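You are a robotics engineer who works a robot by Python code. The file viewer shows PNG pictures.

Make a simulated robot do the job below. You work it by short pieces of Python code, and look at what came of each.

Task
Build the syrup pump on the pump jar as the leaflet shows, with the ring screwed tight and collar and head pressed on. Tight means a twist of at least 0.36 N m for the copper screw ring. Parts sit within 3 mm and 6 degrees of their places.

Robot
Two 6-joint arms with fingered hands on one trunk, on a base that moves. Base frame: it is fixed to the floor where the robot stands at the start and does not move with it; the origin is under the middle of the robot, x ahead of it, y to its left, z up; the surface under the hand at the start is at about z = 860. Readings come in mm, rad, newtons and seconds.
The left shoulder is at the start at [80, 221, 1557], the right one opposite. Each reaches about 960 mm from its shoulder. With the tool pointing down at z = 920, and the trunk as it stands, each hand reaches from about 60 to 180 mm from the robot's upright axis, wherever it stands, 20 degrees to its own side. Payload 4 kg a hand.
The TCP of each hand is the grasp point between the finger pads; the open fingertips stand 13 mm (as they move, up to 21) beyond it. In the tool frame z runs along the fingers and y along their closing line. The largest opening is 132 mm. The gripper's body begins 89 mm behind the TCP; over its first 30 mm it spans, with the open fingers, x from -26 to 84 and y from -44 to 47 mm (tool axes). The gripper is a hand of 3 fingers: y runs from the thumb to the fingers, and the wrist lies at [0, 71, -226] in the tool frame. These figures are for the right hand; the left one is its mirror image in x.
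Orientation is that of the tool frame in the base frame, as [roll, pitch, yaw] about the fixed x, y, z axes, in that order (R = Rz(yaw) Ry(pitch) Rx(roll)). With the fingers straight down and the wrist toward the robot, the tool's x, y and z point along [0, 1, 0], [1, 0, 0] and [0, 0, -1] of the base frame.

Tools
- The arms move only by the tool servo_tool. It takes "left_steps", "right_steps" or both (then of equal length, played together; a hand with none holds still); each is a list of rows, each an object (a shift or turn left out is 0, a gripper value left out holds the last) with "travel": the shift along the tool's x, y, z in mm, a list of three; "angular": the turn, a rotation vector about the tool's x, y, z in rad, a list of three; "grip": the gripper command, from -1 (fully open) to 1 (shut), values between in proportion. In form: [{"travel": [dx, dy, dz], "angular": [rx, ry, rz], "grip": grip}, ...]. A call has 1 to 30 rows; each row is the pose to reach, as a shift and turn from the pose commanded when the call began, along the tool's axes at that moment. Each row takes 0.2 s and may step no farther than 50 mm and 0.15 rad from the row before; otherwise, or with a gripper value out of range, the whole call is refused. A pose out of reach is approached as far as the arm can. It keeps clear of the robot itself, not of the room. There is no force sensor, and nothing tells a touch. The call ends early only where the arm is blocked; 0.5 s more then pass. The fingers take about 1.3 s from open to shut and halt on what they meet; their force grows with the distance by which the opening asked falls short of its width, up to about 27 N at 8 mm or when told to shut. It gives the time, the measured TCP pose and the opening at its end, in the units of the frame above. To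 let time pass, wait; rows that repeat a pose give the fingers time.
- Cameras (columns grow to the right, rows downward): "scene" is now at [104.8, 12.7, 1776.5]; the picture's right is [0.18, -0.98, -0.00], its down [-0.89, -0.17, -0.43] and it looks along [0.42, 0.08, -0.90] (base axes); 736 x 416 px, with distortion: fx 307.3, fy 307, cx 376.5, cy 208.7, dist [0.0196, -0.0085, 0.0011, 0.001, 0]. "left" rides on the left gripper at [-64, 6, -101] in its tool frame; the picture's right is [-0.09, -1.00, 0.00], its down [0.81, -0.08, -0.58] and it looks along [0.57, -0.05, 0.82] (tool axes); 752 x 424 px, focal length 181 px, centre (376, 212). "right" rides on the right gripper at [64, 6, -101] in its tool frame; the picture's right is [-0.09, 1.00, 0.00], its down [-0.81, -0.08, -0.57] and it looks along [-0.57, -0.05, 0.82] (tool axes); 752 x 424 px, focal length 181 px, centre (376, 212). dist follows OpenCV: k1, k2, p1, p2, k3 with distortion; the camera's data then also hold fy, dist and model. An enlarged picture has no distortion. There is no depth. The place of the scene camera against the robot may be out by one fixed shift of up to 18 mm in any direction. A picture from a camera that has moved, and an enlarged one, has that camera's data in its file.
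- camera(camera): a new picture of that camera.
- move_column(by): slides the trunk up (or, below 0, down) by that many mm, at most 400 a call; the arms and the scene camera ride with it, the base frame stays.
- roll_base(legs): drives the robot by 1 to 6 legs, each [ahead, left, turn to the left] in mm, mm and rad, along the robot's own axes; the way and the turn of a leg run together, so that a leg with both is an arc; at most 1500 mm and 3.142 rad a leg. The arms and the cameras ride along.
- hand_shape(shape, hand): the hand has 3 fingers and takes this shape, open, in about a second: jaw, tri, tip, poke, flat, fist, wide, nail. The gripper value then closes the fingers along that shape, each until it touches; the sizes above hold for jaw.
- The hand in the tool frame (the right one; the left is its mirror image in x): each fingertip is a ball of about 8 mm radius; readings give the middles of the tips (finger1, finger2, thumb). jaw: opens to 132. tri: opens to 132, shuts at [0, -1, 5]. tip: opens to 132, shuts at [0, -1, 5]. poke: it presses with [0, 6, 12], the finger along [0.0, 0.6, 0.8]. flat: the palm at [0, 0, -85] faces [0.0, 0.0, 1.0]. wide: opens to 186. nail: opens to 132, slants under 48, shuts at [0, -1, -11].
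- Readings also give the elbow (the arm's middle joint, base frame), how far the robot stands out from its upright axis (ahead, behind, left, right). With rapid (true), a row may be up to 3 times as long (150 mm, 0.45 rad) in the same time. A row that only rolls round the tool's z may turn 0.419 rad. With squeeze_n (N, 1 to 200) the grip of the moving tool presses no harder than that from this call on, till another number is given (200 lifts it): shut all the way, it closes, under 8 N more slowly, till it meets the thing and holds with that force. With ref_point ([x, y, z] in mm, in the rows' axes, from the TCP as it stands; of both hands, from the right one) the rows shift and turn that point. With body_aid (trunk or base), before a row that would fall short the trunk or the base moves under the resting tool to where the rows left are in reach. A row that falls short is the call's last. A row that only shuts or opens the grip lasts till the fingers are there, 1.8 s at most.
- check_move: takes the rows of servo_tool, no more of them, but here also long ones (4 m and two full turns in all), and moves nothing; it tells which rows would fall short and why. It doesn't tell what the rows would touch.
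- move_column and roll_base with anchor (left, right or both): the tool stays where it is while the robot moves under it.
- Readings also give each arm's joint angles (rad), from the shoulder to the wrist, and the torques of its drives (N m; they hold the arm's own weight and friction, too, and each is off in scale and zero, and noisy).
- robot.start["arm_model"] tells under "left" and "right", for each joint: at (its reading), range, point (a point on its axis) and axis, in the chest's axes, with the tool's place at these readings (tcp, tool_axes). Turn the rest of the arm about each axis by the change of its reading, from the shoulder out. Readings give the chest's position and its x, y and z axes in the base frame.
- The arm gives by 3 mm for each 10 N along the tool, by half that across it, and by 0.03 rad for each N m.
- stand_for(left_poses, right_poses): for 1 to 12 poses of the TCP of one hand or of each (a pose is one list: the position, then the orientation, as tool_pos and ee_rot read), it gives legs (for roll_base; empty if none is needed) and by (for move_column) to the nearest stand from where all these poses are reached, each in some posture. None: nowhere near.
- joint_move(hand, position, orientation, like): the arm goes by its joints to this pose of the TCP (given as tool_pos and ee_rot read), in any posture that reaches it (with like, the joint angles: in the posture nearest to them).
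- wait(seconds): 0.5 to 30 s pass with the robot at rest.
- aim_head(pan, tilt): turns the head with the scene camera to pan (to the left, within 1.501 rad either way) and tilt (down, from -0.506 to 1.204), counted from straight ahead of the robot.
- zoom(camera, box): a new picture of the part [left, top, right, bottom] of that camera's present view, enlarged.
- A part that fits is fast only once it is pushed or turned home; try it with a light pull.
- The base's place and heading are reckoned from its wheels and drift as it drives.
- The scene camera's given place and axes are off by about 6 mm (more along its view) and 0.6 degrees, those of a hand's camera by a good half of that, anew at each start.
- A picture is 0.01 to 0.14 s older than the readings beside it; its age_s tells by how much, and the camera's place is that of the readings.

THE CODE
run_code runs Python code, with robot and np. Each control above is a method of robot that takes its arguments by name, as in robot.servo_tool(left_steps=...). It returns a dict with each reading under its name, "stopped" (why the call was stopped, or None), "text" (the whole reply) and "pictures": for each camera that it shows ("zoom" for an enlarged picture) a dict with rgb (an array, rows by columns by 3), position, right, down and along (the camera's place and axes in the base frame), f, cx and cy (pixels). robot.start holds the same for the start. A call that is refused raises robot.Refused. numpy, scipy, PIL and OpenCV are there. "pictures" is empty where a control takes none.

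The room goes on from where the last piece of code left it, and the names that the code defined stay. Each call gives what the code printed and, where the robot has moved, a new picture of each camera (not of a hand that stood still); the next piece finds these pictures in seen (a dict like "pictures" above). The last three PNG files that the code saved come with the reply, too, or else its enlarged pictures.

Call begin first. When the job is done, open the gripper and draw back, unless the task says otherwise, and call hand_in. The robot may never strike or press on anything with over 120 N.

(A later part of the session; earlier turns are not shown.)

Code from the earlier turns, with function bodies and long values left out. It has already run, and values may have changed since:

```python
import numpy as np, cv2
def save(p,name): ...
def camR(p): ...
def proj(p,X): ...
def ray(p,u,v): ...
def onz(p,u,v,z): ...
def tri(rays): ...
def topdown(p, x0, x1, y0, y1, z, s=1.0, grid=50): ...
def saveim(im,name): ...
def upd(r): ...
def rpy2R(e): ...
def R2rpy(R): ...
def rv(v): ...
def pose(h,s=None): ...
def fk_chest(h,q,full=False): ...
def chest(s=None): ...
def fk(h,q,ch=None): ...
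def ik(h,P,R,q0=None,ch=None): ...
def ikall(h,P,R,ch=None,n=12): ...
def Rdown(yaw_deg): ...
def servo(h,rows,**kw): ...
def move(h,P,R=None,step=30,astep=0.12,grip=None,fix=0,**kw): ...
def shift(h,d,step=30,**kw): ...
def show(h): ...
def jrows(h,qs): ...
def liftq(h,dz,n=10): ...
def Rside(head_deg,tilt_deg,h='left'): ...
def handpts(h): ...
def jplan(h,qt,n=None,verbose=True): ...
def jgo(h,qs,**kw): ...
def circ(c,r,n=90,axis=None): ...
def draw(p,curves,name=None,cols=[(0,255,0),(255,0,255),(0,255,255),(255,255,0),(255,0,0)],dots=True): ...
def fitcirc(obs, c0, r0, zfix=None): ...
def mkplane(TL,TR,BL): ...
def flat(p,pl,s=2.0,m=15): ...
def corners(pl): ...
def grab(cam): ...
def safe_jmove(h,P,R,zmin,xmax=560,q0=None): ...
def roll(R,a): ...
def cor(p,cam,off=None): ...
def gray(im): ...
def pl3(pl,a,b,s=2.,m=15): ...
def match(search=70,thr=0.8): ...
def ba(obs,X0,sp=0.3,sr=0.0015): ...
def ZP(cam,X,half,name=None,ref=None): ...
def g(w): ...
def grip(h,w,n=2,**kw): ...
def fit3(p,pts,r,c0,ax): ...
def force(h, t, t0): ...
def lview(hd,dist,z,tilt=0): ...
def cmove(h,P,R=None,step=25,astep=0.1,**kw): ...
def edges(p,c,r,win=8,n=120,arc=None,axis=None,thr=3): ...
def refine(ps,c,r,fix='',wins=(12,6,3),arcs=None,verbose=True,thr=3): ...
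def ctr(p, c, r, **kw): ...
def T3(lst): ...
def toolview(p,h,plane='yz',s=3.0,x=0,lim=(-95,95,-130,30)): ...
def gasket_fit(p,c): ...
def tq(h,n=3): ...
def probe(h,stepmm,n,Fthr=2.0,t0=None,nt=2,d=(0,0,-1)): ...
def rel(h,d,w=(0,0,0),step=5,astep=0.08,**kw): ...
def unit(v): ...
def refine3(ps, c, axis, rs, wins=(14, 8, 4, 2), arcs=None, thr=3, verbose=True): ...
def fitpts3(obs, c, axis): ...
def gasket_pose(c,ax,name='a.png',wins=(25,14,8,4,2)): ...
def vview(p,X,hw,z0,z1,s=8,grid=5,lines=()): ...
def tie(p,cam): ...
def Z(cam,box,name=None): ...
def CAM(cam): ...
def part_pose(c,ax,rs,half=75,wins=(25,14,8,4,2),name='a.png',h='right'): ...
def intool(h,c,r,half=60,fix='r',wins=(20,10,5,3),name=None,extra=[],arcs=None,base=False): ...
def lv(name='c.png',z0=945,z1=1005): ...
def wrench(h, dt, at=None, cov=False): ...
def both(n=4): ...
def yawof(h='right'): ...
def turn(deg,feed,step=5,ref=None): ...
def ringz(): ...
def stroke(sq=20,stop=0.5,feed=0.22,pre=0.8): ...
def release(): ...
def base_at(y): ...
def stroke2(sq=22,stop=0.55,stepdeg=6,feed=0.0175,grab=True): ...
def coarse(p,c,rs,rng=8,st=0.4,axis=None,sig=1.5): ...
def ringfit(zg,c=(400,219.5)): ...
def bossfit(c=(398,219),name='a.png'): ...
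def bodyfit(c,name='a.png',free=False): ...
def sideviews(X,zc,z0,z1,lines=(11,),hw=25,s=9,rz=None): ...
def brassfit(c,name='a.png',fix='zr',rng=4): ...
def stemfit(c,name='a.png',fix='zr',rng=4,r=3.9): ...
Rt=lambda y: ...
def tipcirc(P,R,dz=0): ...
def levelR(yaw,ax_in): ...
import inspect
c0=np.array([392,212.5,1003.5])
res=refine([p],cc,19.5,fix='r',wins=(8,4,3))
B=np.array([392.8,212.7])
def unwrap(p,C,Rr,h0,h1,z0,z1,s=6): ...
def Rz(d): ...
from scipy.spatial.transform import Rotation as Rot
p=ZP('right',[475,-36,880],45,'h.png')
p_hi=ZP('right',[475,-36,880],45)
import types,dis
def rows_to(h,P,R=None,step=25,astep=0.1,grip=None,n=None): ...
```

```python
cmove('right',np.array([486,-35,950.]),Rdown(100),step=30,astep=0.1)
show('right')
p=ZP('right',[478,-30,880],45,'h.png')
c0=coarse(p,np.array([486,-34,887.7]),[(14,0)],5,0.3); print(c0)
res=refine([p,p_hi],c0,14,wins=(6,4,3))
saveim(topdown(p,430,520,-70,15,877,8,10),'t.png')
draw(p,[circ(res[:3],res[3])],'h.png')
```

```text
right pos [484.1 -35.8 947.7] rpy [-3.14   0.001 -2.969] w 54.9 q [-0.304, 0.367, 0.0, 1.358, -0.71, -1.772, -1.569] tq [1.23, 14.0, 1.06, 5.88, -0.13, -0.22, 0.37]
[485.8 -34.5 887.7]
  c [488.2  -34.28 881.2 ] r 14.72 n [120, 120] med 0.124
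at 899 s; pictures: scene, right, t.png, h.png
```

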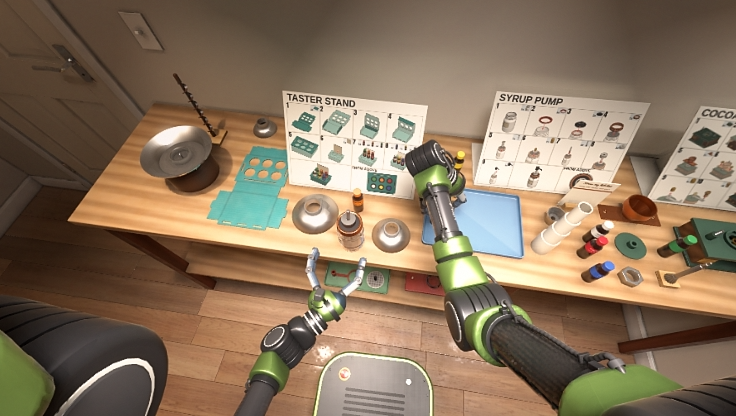

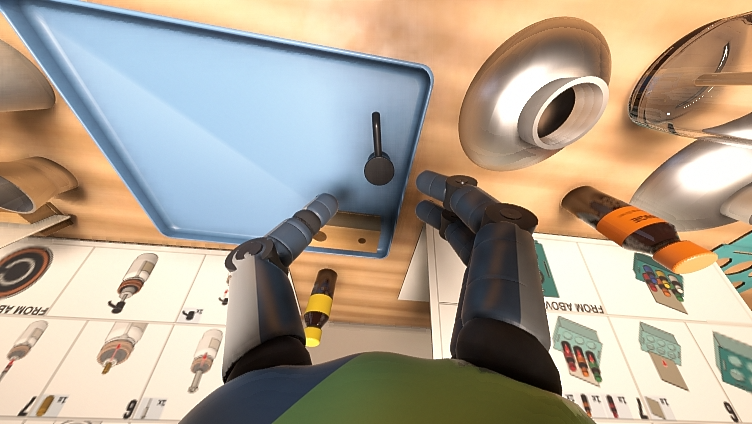

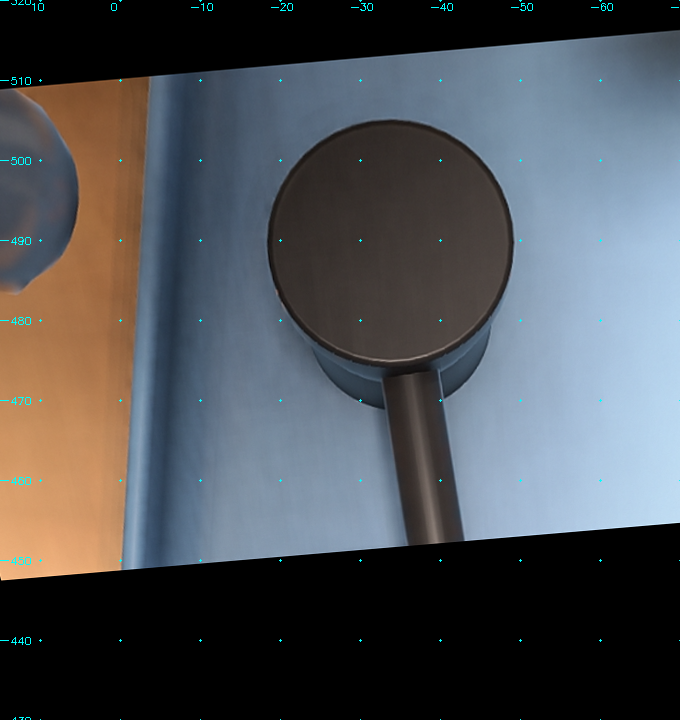

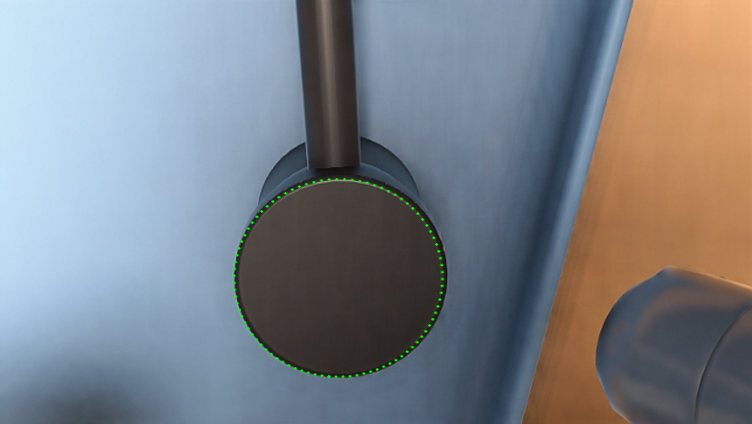

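```python
p_a=p
cmove('right',np.array([480,-130,920.]),Rdown(150),step=30,astep=0.1)
show('right')
p=ZP('right',[478,-35,875],40,'h.png')
c0=coarse(p,np.array([486,-34,887.7]),[(14,0)],5,0.3); print(c0)
res=refine([p,p_a,p_hi],c0,14,wins=(6,4,3))
draw(p,[circ(res[:3],res[3])],'a.png')
saveim(vview(p,res[:2],45,855,900,10,lines=(11,14)),'c.png')
```

```text
right pos [ 481.2 -132.2  920.4] rpy [-3.134 -0.004 -2.092] w 54.9 q [-0.058, 0.154, 0.0, 1.574, -0.403, -1.143, -2.505] tq [-0.07, 11.42, 0.58, 6.97, 0.02, 0.08, 0.3]
[486.4 -34.8 887.7]
  c [486.03 -34.39 887.23] r 14.3 n [120, 118, 119] med 0.179
at 902 s; pictures: scene, right, h.png, a.png, c.png
```

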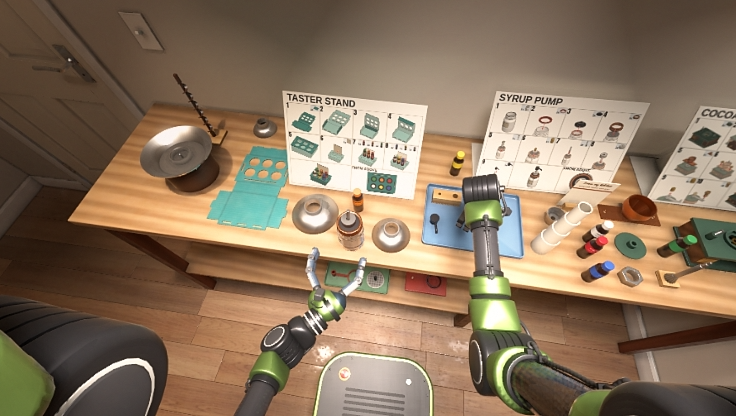

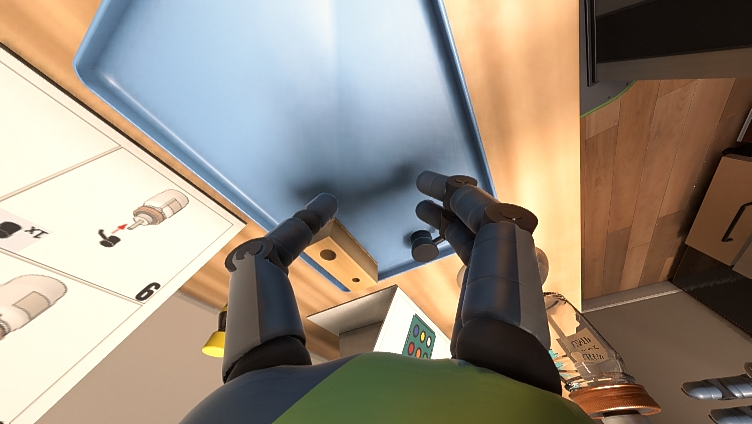

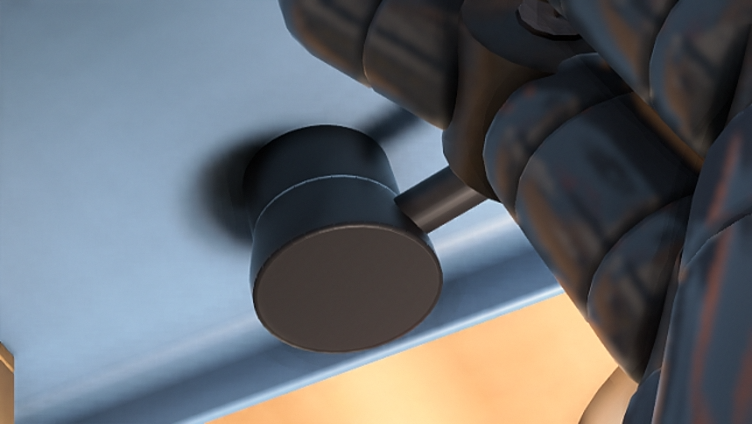

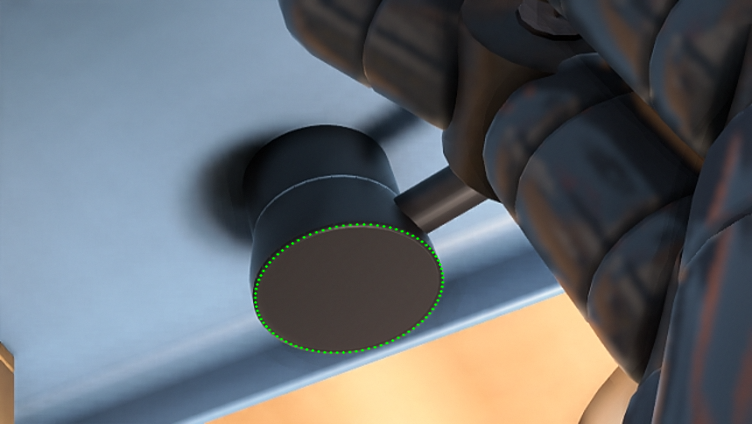

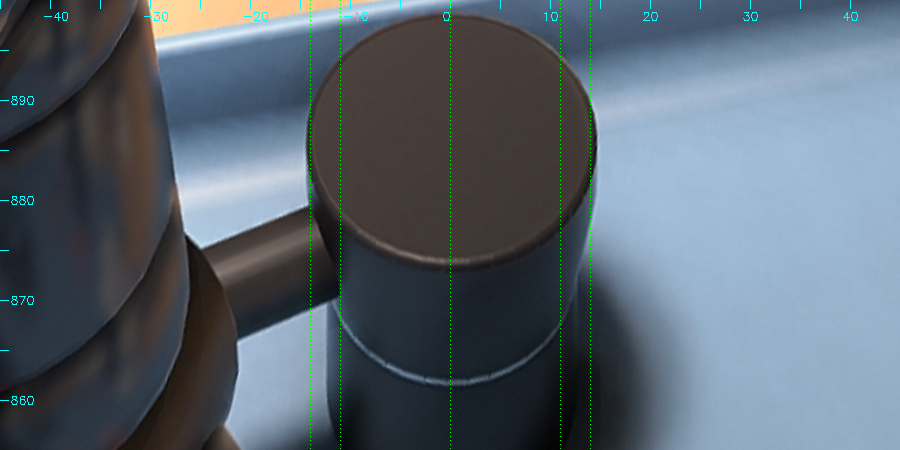

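```python
HD=np.array([486.1,-34.4,887.3])
shift('right',[0,0,25],step=25)
Rg=Rdown(95)
cmove('right',np.array([*HD[:2],945])-Rg@np.array([0,1.2,0]),Rg,step=30,astep=0.1)
grip('right',28,3,squeeze_n=6)
move('right',np.array([*HD[:2],907])-Rg@np.array([0,1.2,0]),Rg,step=15)
show('right')
def headfit(c,name='a.png',half=35):
    p=ZP('right',c,half)
    c0=coarse(p,np.array(c,float),[(14.4,0)],4,0.25)
    r=refine([p],c0,14.4,fix='rz',wins=(5,3,2))
    P,R=pose('right'); t=R.T@(r[:3]-P); print('in tool',np.round(t,2))
    draw(p,[circ(r[:3],14.4)],name); return r[:3],t
c,t=headfit(HD)
```

```text
right width 27.8 tips [[12.1, 21.7, 6.1], [-11.6, 22.2, 5.4], [0.7, -23.3, 4.6]]
right pos [488.5 -35.9 908.7] rpy [ 3.14   0.002 -3.053] w 27.4 q [-0.3, 0.396, 0.0, 1.199, -0.688, -1.723, -1.421] tq [0.54, 14.58, 0.58, 5.76, -0.17, -0.26, 0.32]
  c [486.59 -34.33 887.3 ] r 14.4 n [114] med 0.066
in tool [ 1.81  1.7  21.4 ]
at 908 s; pictures: scene, right, a.png
```

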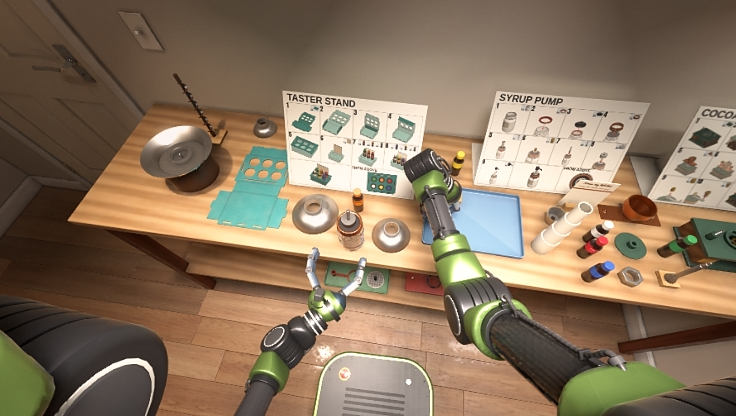

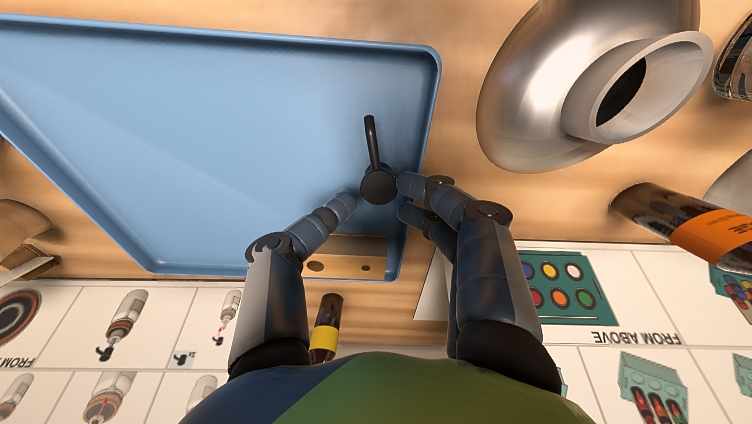

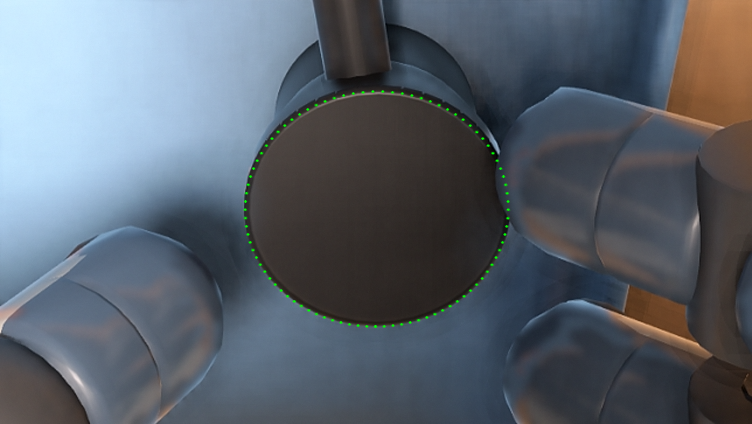

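```python
rel('right',[1.5,0.4,9],[0,0,0],step=5)
show('right')
c,t=headfit(HD)
p=ZP('right',c,35); r=refine([p],c,14.4,fix='r',wins=(5,3,2)); P,R=pose('right'); print(R.T@(r[:3]-P))
```

```text
right pos [486.4 -36.2 899.7] rpy [ 3.14   0.001 -3.053] w 27.4 q [-0.3, 0.396, 0.0, 1.171, -0.686, -1.703, -1.403] tq [0.77, 15.15, 0.44, 5.95, -0.16, -0.37, 0.31]
  c [486.3  -34.79 887.3 ] r 14.4 n [111] med 0.065
in tool [-0.01  1.39 12.4 ]
  c [486.56 -34.83 886.83] r 14.4 n [117] med 0.056
[-0.268  1.33  12.869]
at 909 s; pictures: scene, right, a.png
```

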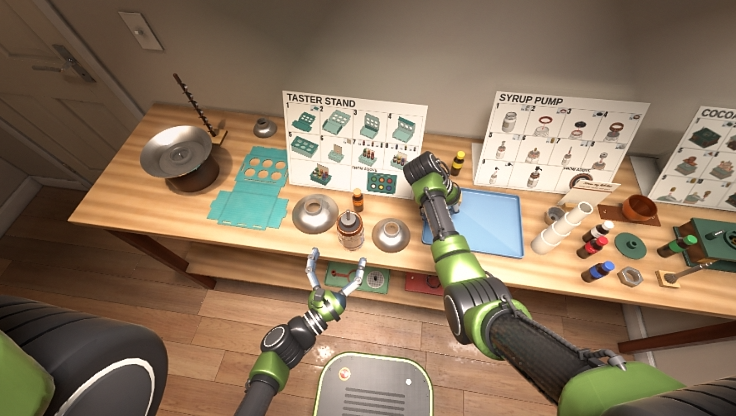

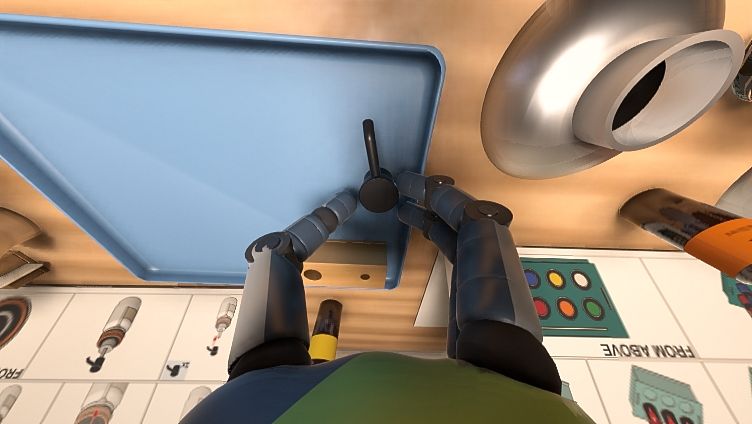

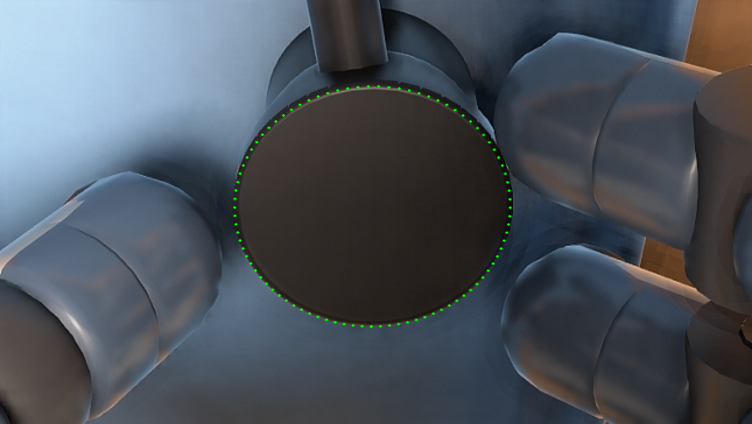

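```python
r=probe('right',3.3,4,2.0)
show('right')
c,t=headfit(HD)
```

```text
3.3 [484.3, -34.9, 895.9] [-0.1 -0.3 -0.1]
  6.6 [484.7, -35.4, 891.6] [-0.2 -0.1 -0.2]
  9.9 [485.2, -36.3, 889.8] [-0.  -0.1  0.2]
  13.2 [485.5, -34.3, 886.1] [ 0.2 -1.   1.8]
right pos [485.5 -34.3 886.1] rpy [ 3.138 -0.004 -3.053] w 26.3 q [-0.302, 0.407, 0.0, 1.119, -0.679, -1.674, -1.377] tq [0.32, 13.87, 0.49, 5.72, 0.13, -0.28, 0.34]
  c [485.97 -34.4  887.3 ] r 14.4 n [119] med 0.082
in tool [-0.45 -0.14 -1.2 ]
at 915 s; pictures: scene, right, a.png
```

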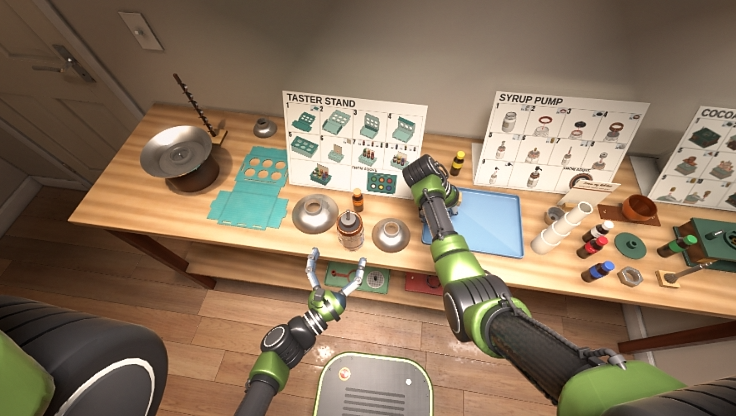

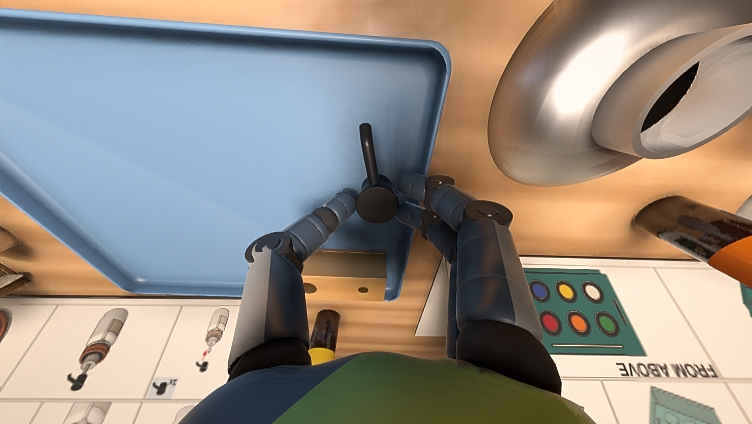

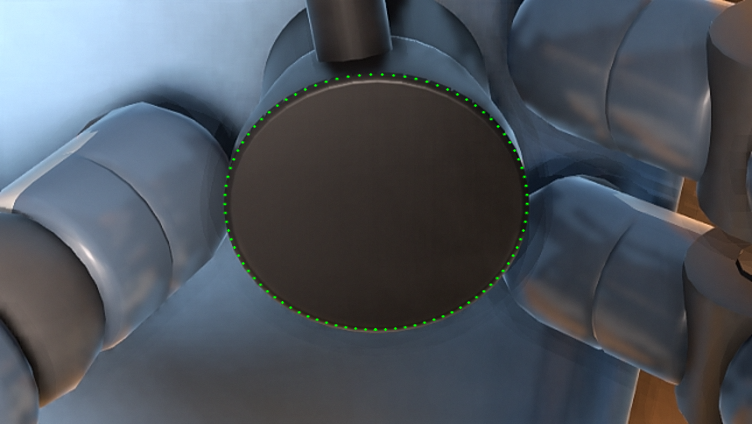

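```python
rel('right',[-0.5,-1.5,-0.5],[0,0,0],step=2)
servo('right',[{'grip':1}]*8,squeeze_n=5)
show('right')
c,t=headfit(HD)
shift('right',[0,-1,8],step=4)
shift('right',[0,-3,22],step=8)
show('right')
P,R=pose('right')
c=P+R@t
p=ZP('right',c,35); r=refine([p],c,14.4,fix='r',wins=(8,5,3,2)); print(R.T@(r[:3]-P))
draw(p,[circ(r[:3],14.4)],'b.png')
```

```text
right pos [487.4 -36.9 885.8] rpy [ 3.14  -0.006 -3.053] w 19.5 q [-0.298, 0.407, 0.0, 1.117, -0.681, -1.672, -1.381] tq [0.6, 15.09, 0.5, 6.48, -0.21, -0.44, 0.18]
  c [488.41 -35.87 887.3 ] r 14.4 n [119] med 0.052
in tool [-1.09  0.94 -1.51]
right pos [485.8 -39.7 915.9] rpy [ 3.14  -0.006 -3.053] w 19.5 q [-0.293, 0.391, 0.0, 1.229, -0.689, -1.742, -1.447] tq [0.8, 15.38, 0.35, 6.49, -0.26, -0.48, 0.2]
  c [486.97 -38.41 918.14] r 14.4 n [120] med 0.049
[-1.268  1.185 -2.249]
at 920 s; pictures: scene, right, a.png, b.png
```

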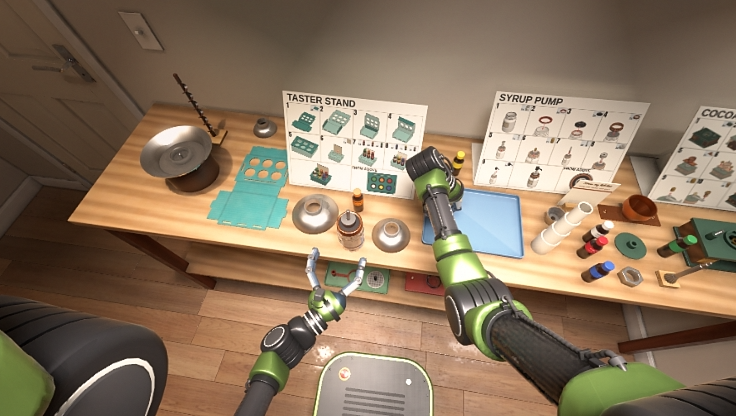

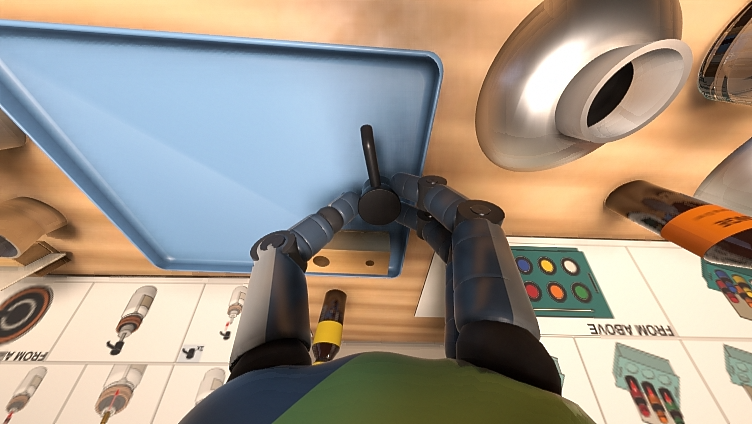

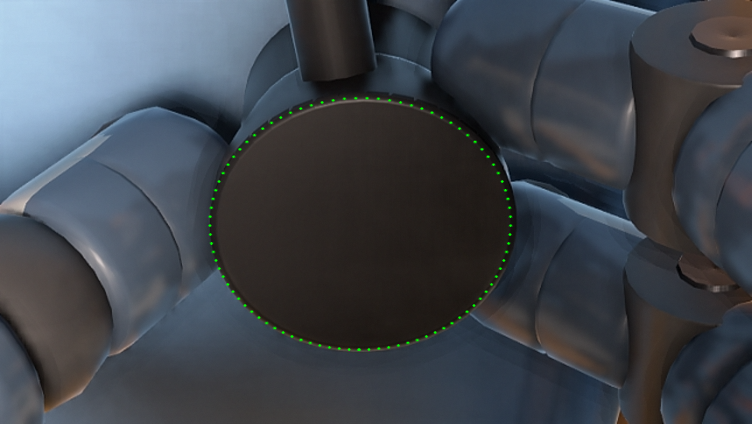

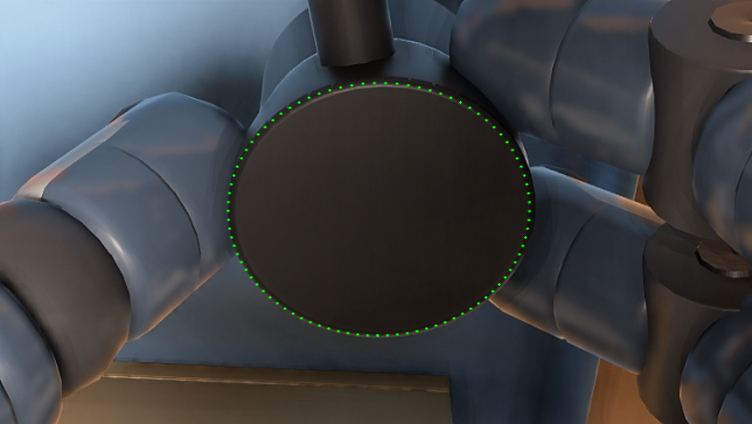

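```python
head_in=R.T@(r[:3]-P)
hc=r[:3].copy()
p=ZP('right',hc+np.array([-20,-3,-7]),45)
im=topdown(p,hc[0]-60,hc[0]+20,hc[1]-30,hc[1]+25,hc[2]-7,10,5); saveim(im,'t.png'); print(hc, yawof())
move('right',np.array([480,-40,1090.]),None,step=25)
show('right')
```

```text
[486.972 -38.41  918.143] 95.0754376354083
right pos [ 482.1  -39.7 1043. ] rpy [ 3.14  -0.006 -3.053] w 19.5 q [-0.295, 0.421, 0.0, 1.557, -0.766, -2.012, -1.693] tq [0.85, 15.95, 0.06, 6.4, -0.21, -0.31, 0.27]
at 922 s; pictures: scene, right, t.png
```

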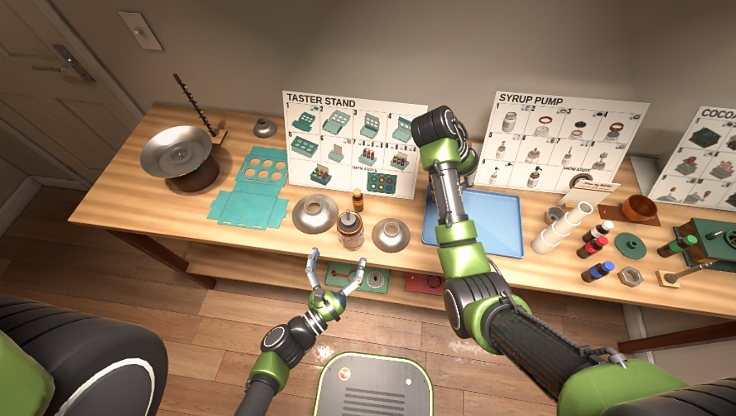

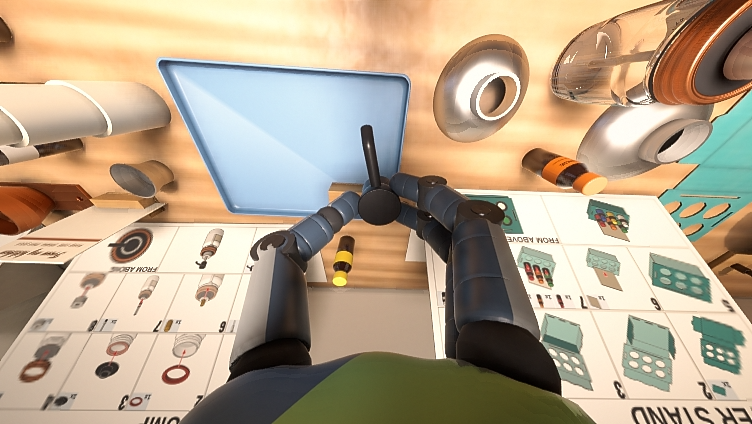

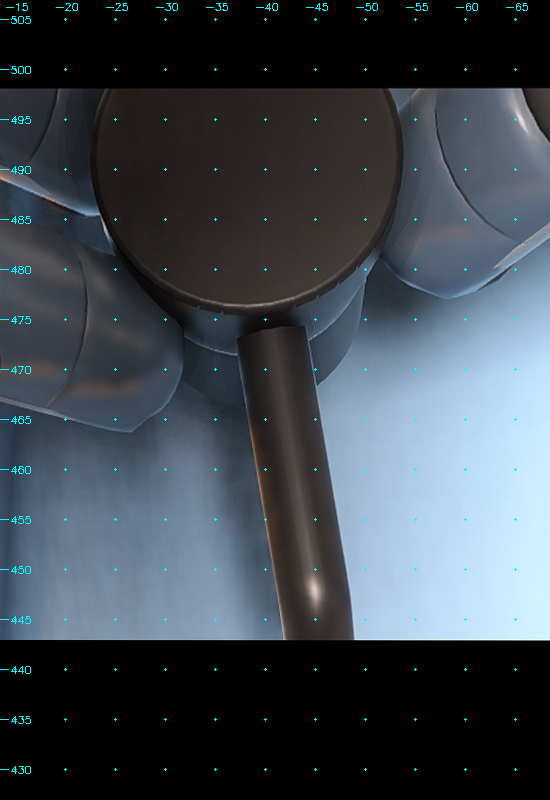

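```python
for P_,y_ in [((480,-40,1085),113),((480,-40,1085),125),((393,212,1080),113),((393,212,1080),130),((393,212,1080),145),((393,212,1050),113)]:
    r_=robot.check_move(right_steps=rows_to('right',P_,Rdown(y_),n=8))
    print(P_,y_,r_['text'][:260].replace('\n',' | '))
print([ (j['range']) for j in robot.start['arm_model']['right']['joints']] if 'joints' in robot.start['arm_model']['right'] else robot.start['arm_model']['right'].keys())
```

```text
(480, -40, 1085) 113 every row is in reach | right fingertips at the last pose, as now bent (base frame): [[463.0, -31.0, 1079.0], [484.0, -20.0, 1079.0], [488.0, -59.0, 1080.0]]
(480, -40, 1085) 125 every row is in reach | right fingertips at the last pose, as now bent (base frame): [[461.0, -35.0, 1079.0], [480.0, -20.0, 1079.0], [491.0, -57.0, 1080.0]]
(393, 212, 1080) 113 right hand would fall short: row 1, 2, 3, 4, 5, 6, 7, 8 (row 1: joint 5 at its end (1 is at the shoulder); short by 23.0 mm and 0.017 rad; no clear posture reaches the last pose from here; it does with the base -100.0 mm ahead and 0.0 to the left; it does with
(393, 212, 1080) 130 right hand would fall short: row 2, 3, 4 (row 2: joint 5 at its end (1 is at the shoulder); short by 13.0 mm and 0.017 rad; another posture of the arm reaches the last pose; with body_aid the robot looks for a place from which the rows are in reach) | right fing
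(393, 212, 1080) 145 every row is in reach | right fingertips at the last pose, as now bent (base frame): [[372.0, 210.0, 1074.0], [385.0, 230.0, 1074.0], [408.0, 199.0, 1075.0]]
(393, 212, 1050) 113 right hand would fall short: row 1, 2, 3, 4, 5, 6, 7, 8 (row 1: joint 5 at its end (1 is at the shoulder); short by 23.0 mm and 0.017 rad; the last pose is in reach with the trunk moved by 50.0 mm; with body_aid the robot looks for a place from which the rows 
dict_keys(['at', 'range', 'point', 'axis', 'slides', 'tcp', 'tool_axes'])
at 922 s; pictures: scene
```

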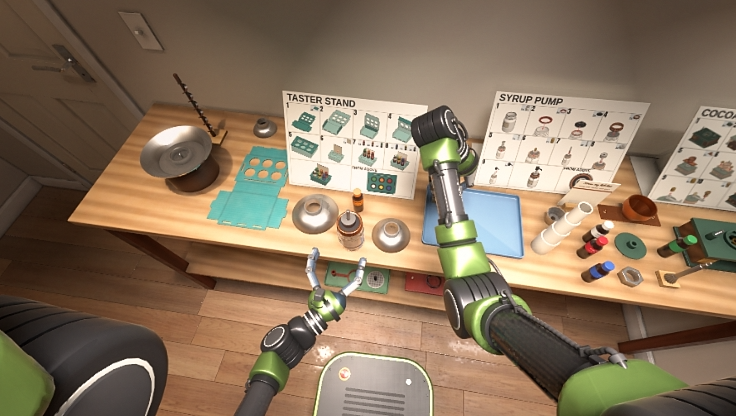

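```python
print(robot.start['arm_model']['right']['range'])
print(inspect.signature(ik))
q0=np.array([-0.775,0.374,0,1.723,-0.527,-1.639,-2.346])
for up in (0,60,100,140):
    for z in (1075,1050):
        out=ik('right',np.array([393,212,z-up]),Rdown(113),q0)
        print(up,z,out if not isinstance(out,tuple) else [np.round(o,3) for o in out])
PL,RL=pose('left')
for up in (60,100,140):
    print(up,robot.check_move(left_steps=rows_to('left',PL+np.array([0,0,-up+20]),RL,n=6))['text'][:200])
```

```text
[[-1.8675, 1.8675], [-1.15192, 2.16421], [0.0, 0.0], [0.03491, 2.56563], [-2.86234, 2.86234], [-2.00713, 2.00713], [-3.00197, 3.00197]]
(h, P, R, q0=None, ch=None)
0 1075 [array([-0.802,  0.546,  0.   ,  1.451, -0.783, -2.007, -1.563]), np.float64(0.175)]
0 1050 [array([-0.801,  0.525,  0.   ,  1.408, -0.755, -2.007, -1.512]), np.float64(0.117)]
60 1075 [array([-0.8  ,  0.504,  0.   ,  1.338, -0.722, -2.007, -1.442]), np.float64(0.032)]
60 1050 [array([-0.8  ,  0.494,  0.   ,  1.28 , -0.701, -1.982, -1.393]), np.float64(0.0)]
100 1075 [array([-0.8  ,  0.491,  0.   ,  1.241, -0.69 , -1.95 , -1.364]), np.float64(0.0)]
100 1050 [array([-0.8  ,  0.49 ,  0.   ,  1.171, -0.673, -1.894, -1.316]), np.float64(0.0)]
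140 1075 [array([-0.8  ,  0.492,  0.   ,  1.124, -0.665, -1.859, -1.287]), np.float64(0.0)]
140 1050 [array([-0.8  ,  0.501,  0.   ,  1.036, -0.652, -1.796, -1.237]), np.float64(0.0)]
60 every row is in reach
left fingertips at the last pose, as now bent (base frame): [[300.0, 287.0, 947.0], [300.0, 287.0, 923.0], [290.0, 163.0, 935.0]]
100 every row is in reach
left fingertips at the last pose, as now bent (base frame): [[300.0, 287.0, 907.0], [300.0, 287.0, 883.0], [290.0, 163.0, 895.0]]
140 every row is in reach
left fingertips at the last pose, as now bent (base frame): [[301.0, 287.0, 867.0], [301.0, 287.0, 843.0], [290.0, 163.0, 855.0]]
at 922 s; pictures: scene
```

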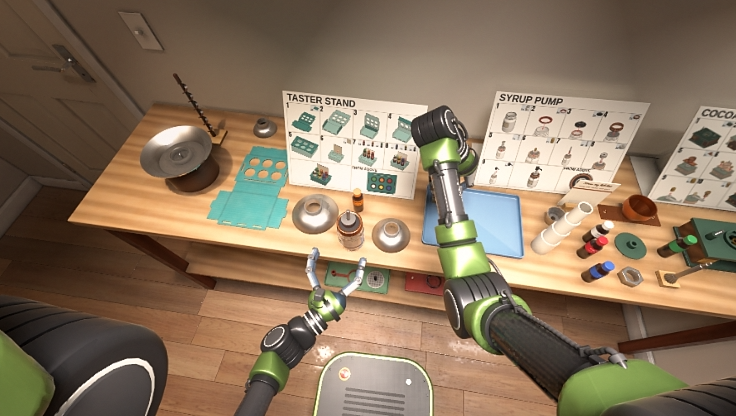

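```python
r_=robot.move_column(by=110); upd(r_); print(r_['text'][:300])
show('right'); show('left')
PLn,RLn=lview(-4,108,990,0); print(PLn)
cmove('left',np.array([291,222,990.]),RL,step=25)
P,R=pose('right')
cmove('right',np.array([P[0],P[1],1100]),Rdown(113),step=25,astep=0.08)
cmove('right',np.array([393,211,1090.]),Rdown(113),step=25,astep=0.08)
show('right'); show('left')
```

```text
t: 923.7
left_tool_pos: [291.0, 225.9, 1068.6]
left_ee_rot: [-1.417, 1.569, -1.492]
left_gripper_width: 107.4
left_shape: jaw
left_fingertips: [[-12.6, 62.3, 5.2], [12.2, 62.2, 5.1], [-0.4, -63.4, 4.4]]
left_joint angles: [-0.094, -0.644, 0.0, 1.728, 2.098, -0.813, -0.7]
left_joint torques: [0.47, -
right pos [ 483.   -40.8 1135.7] rpy [ 3.14  -0.006 -3.053] w 19.5 q [-0.295, 0.426, 0.0, 1.56, -0.768, -2.019, -1.7] tq [0.69, 15.58, 0.02, 6.26, -0.23, -0.42, 0.21]
left pos [ 291.   225.9 1068.6] rpy [-1.417  1.569 -1.492] w 107.4 q [-0.094, -0.644, 0.0, 1.728, 2.098, -0.813, -0.7] tq [0.47, -5.76, -0.28, 7.78, 0.5, -0.55, -0.17]
[290.263 226.534 990.   ]
right pos [ 394.9  211.6 1088. ] rpy [-3.139 -0.009 -2.74 ] w 19.1 q [-0.799, 0.497, 0.0, 1.304, -0.71, -2.007, -1.417] tq [0.9, 15.77, 0.57, 6.6, -0.05, -0.29, 0.35]
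left pos [290.5 222.1 989.3] rpy [-1.417  1.569 -1.492] w 107.4 q [-0.147, -0.504, 0.0, 1.382, 2.295, -0.899, -0.956] tq [0.12, -3.64, -0.17, 6.55, 0.42, -0.74, -0.15]
at 929 s; pictures: scene, right, left
```

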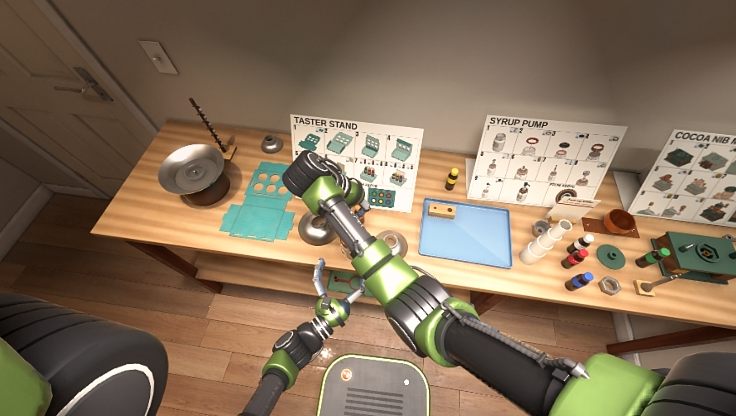

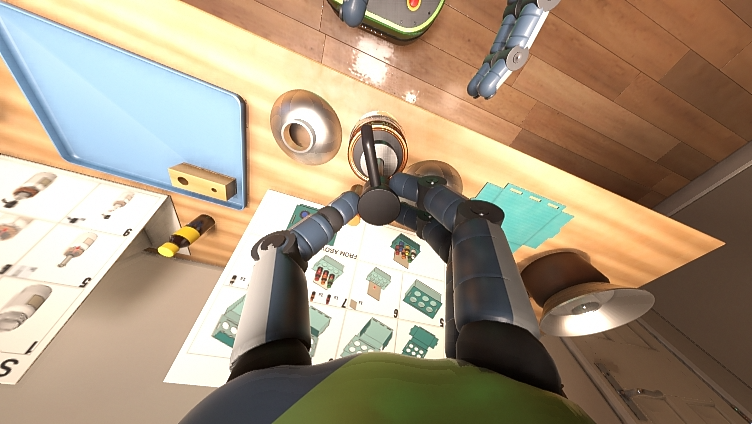

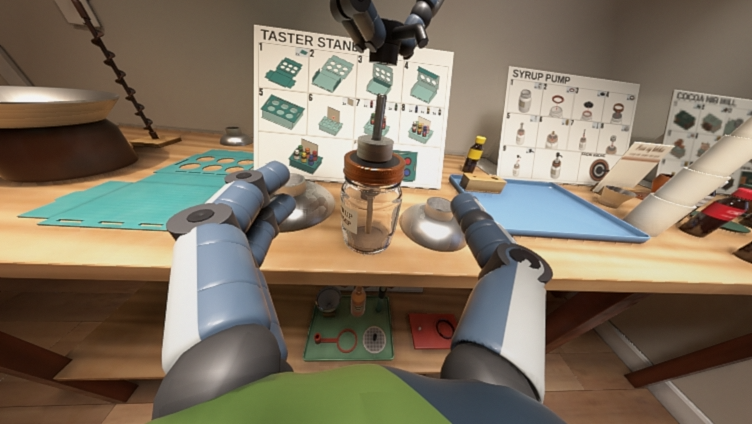

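```python
move('right',np.array([393,211,1075.]),Rdown(113),step=6)
show('right')
def meas_head():
    P,R=pose('right')
    c=P+R@head_in
    p=ZP('right',c,35); r=refine([p],c,14.4,fix='r',wins=(6,4,3,2))
    draw(p,[circ(r[:3],14.4)],'a.png')
    p2=ZP('right',[*B,1003.6],45)
    c0=coarse(p2,np.array([*B,1003.6]),[(19.5,0)],4,0.3)
    r2=refine([p2],c0,19.5,fix='r',wins=(5,3,2))
    draw(p2,[circ(r2[:3],19.5)],'b.png')
    print('head in tool',np.round(R.T@(r[:3]-P),2),'head-collar',np.round(r[:3]-r2[:3],2))
    return r[:3],r2[:3]
hh,cc=meas_head()
pl=ZP('left',[*B,1048],45)
saveim(vview(pl,B,35,1015,1085,9,lines=(4.9,12.4)),'c.png')
```

```text
right pos [ 391.3  210.2 1076.5] rpy [ 3.136 -0.001 -2.74 ] w 19.1 q [-0.799, 0.478, 0.0, 1.302, -0.7, -1.984, -1.396] tq [1.14, 15.83, 0.47, 6.22, -0.12, -0.33, 0.34]
  c [ 391.47  211.33 1080.33] r 14.4 n [117] med 0.034
  c [ 392.8   213.4  1003.71] r 19.5 n [86] med 0.005
head in tool [-0.59  0.99 -3.82] head-collar [-1.34 -2.07 76.62]
at 930 s; pictures: scene, right, a.png, b.png, c.png
```

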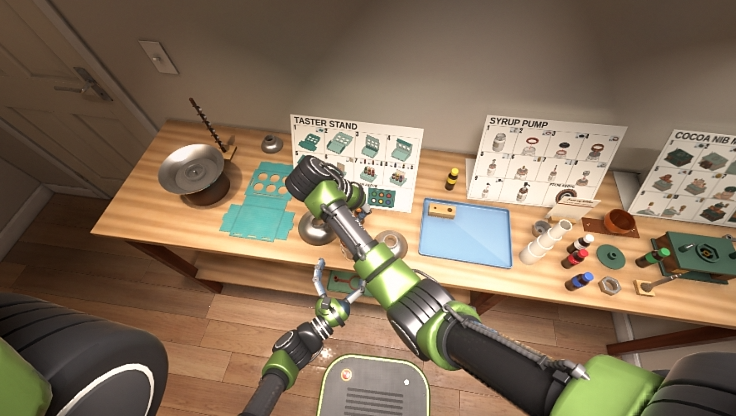

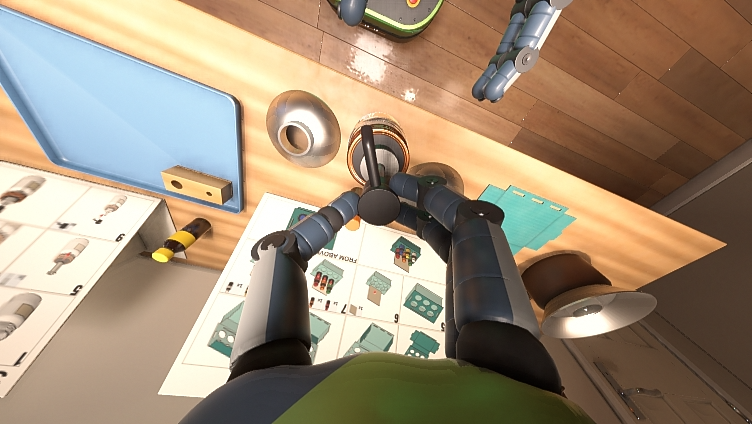

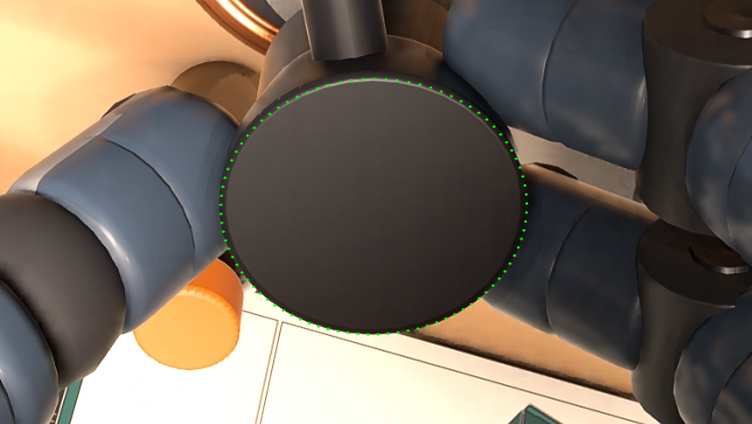

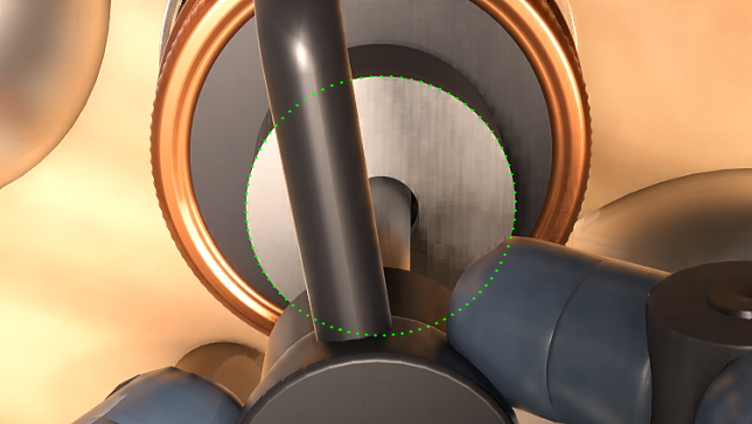

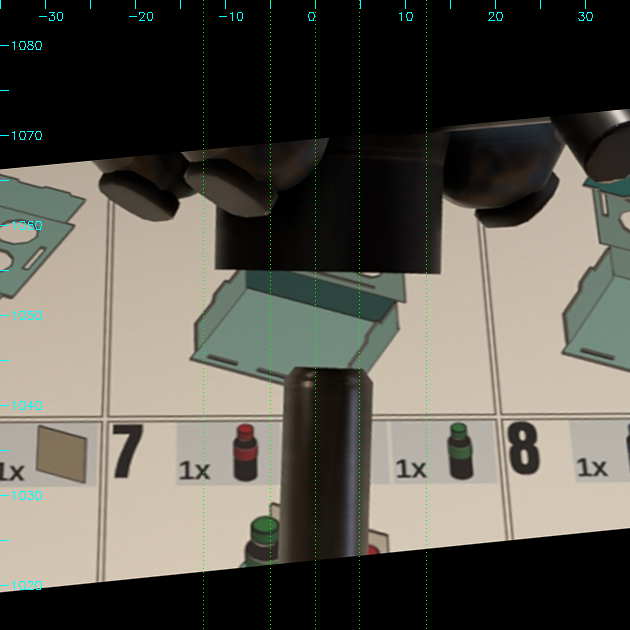

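```python
p=ZP('right',hh+np.array([0,0,-18]),28)
draw(p,[circ(hh,14.4),circ(hh+np.array([0,0,-25]),12.5),circ(hh+np.array([0,0,-12]),12.5)],'a.png')
rb=refine([p],hh+np.array([0,0,-25]),12.5,fix='rz',wins=(8,5,3))
draw(p,[circ(rb[:3],12.5)],'b.png')
```

```text
c [ 391.61  211.57 1055.33] r 12.5 n [42] med 0.029
at 930 s; pictures: a.png, b.png
```

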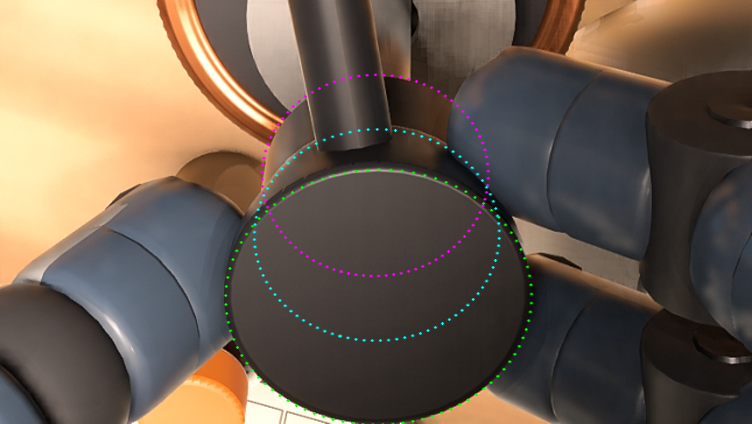

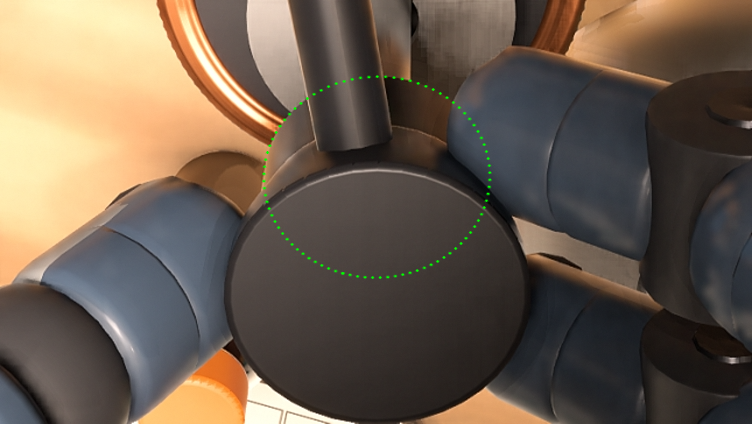

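```python
shift('right',[1.7,-0.1,-7.5],step=4)
show('right')
hh,cc=meas_head()
pl=ZP('left',[*B,1048],45)
saveim(vview(pl,B,35,1025,1070,10,lines=(4.9,12.4)),'c.png')
```

```text
right pos [ 391.7  209.8 1069.5] rpy [ 3.136 -0.001 -2.74 ] w 19.1 q [-0.799, 0.476, 0.0, 1.283, -0.693, -1.967, -1.381] tq [0.48, 15.5, 0.25, 6.56, -0.12, -0.36, 0.31]
  c [ 391.63  210.82 1073.35] r 14.4 n [117] med 0.041
  c [ 392.48  212.86 1003.9 ] r 19.5 n [80] med 0.023
head in tool [-0.33  0.99 -3.85] head-collar [-0.85 -2.04 69.45]
at 931 s; pictures: scene, right, a.png, b.png, c.png
```

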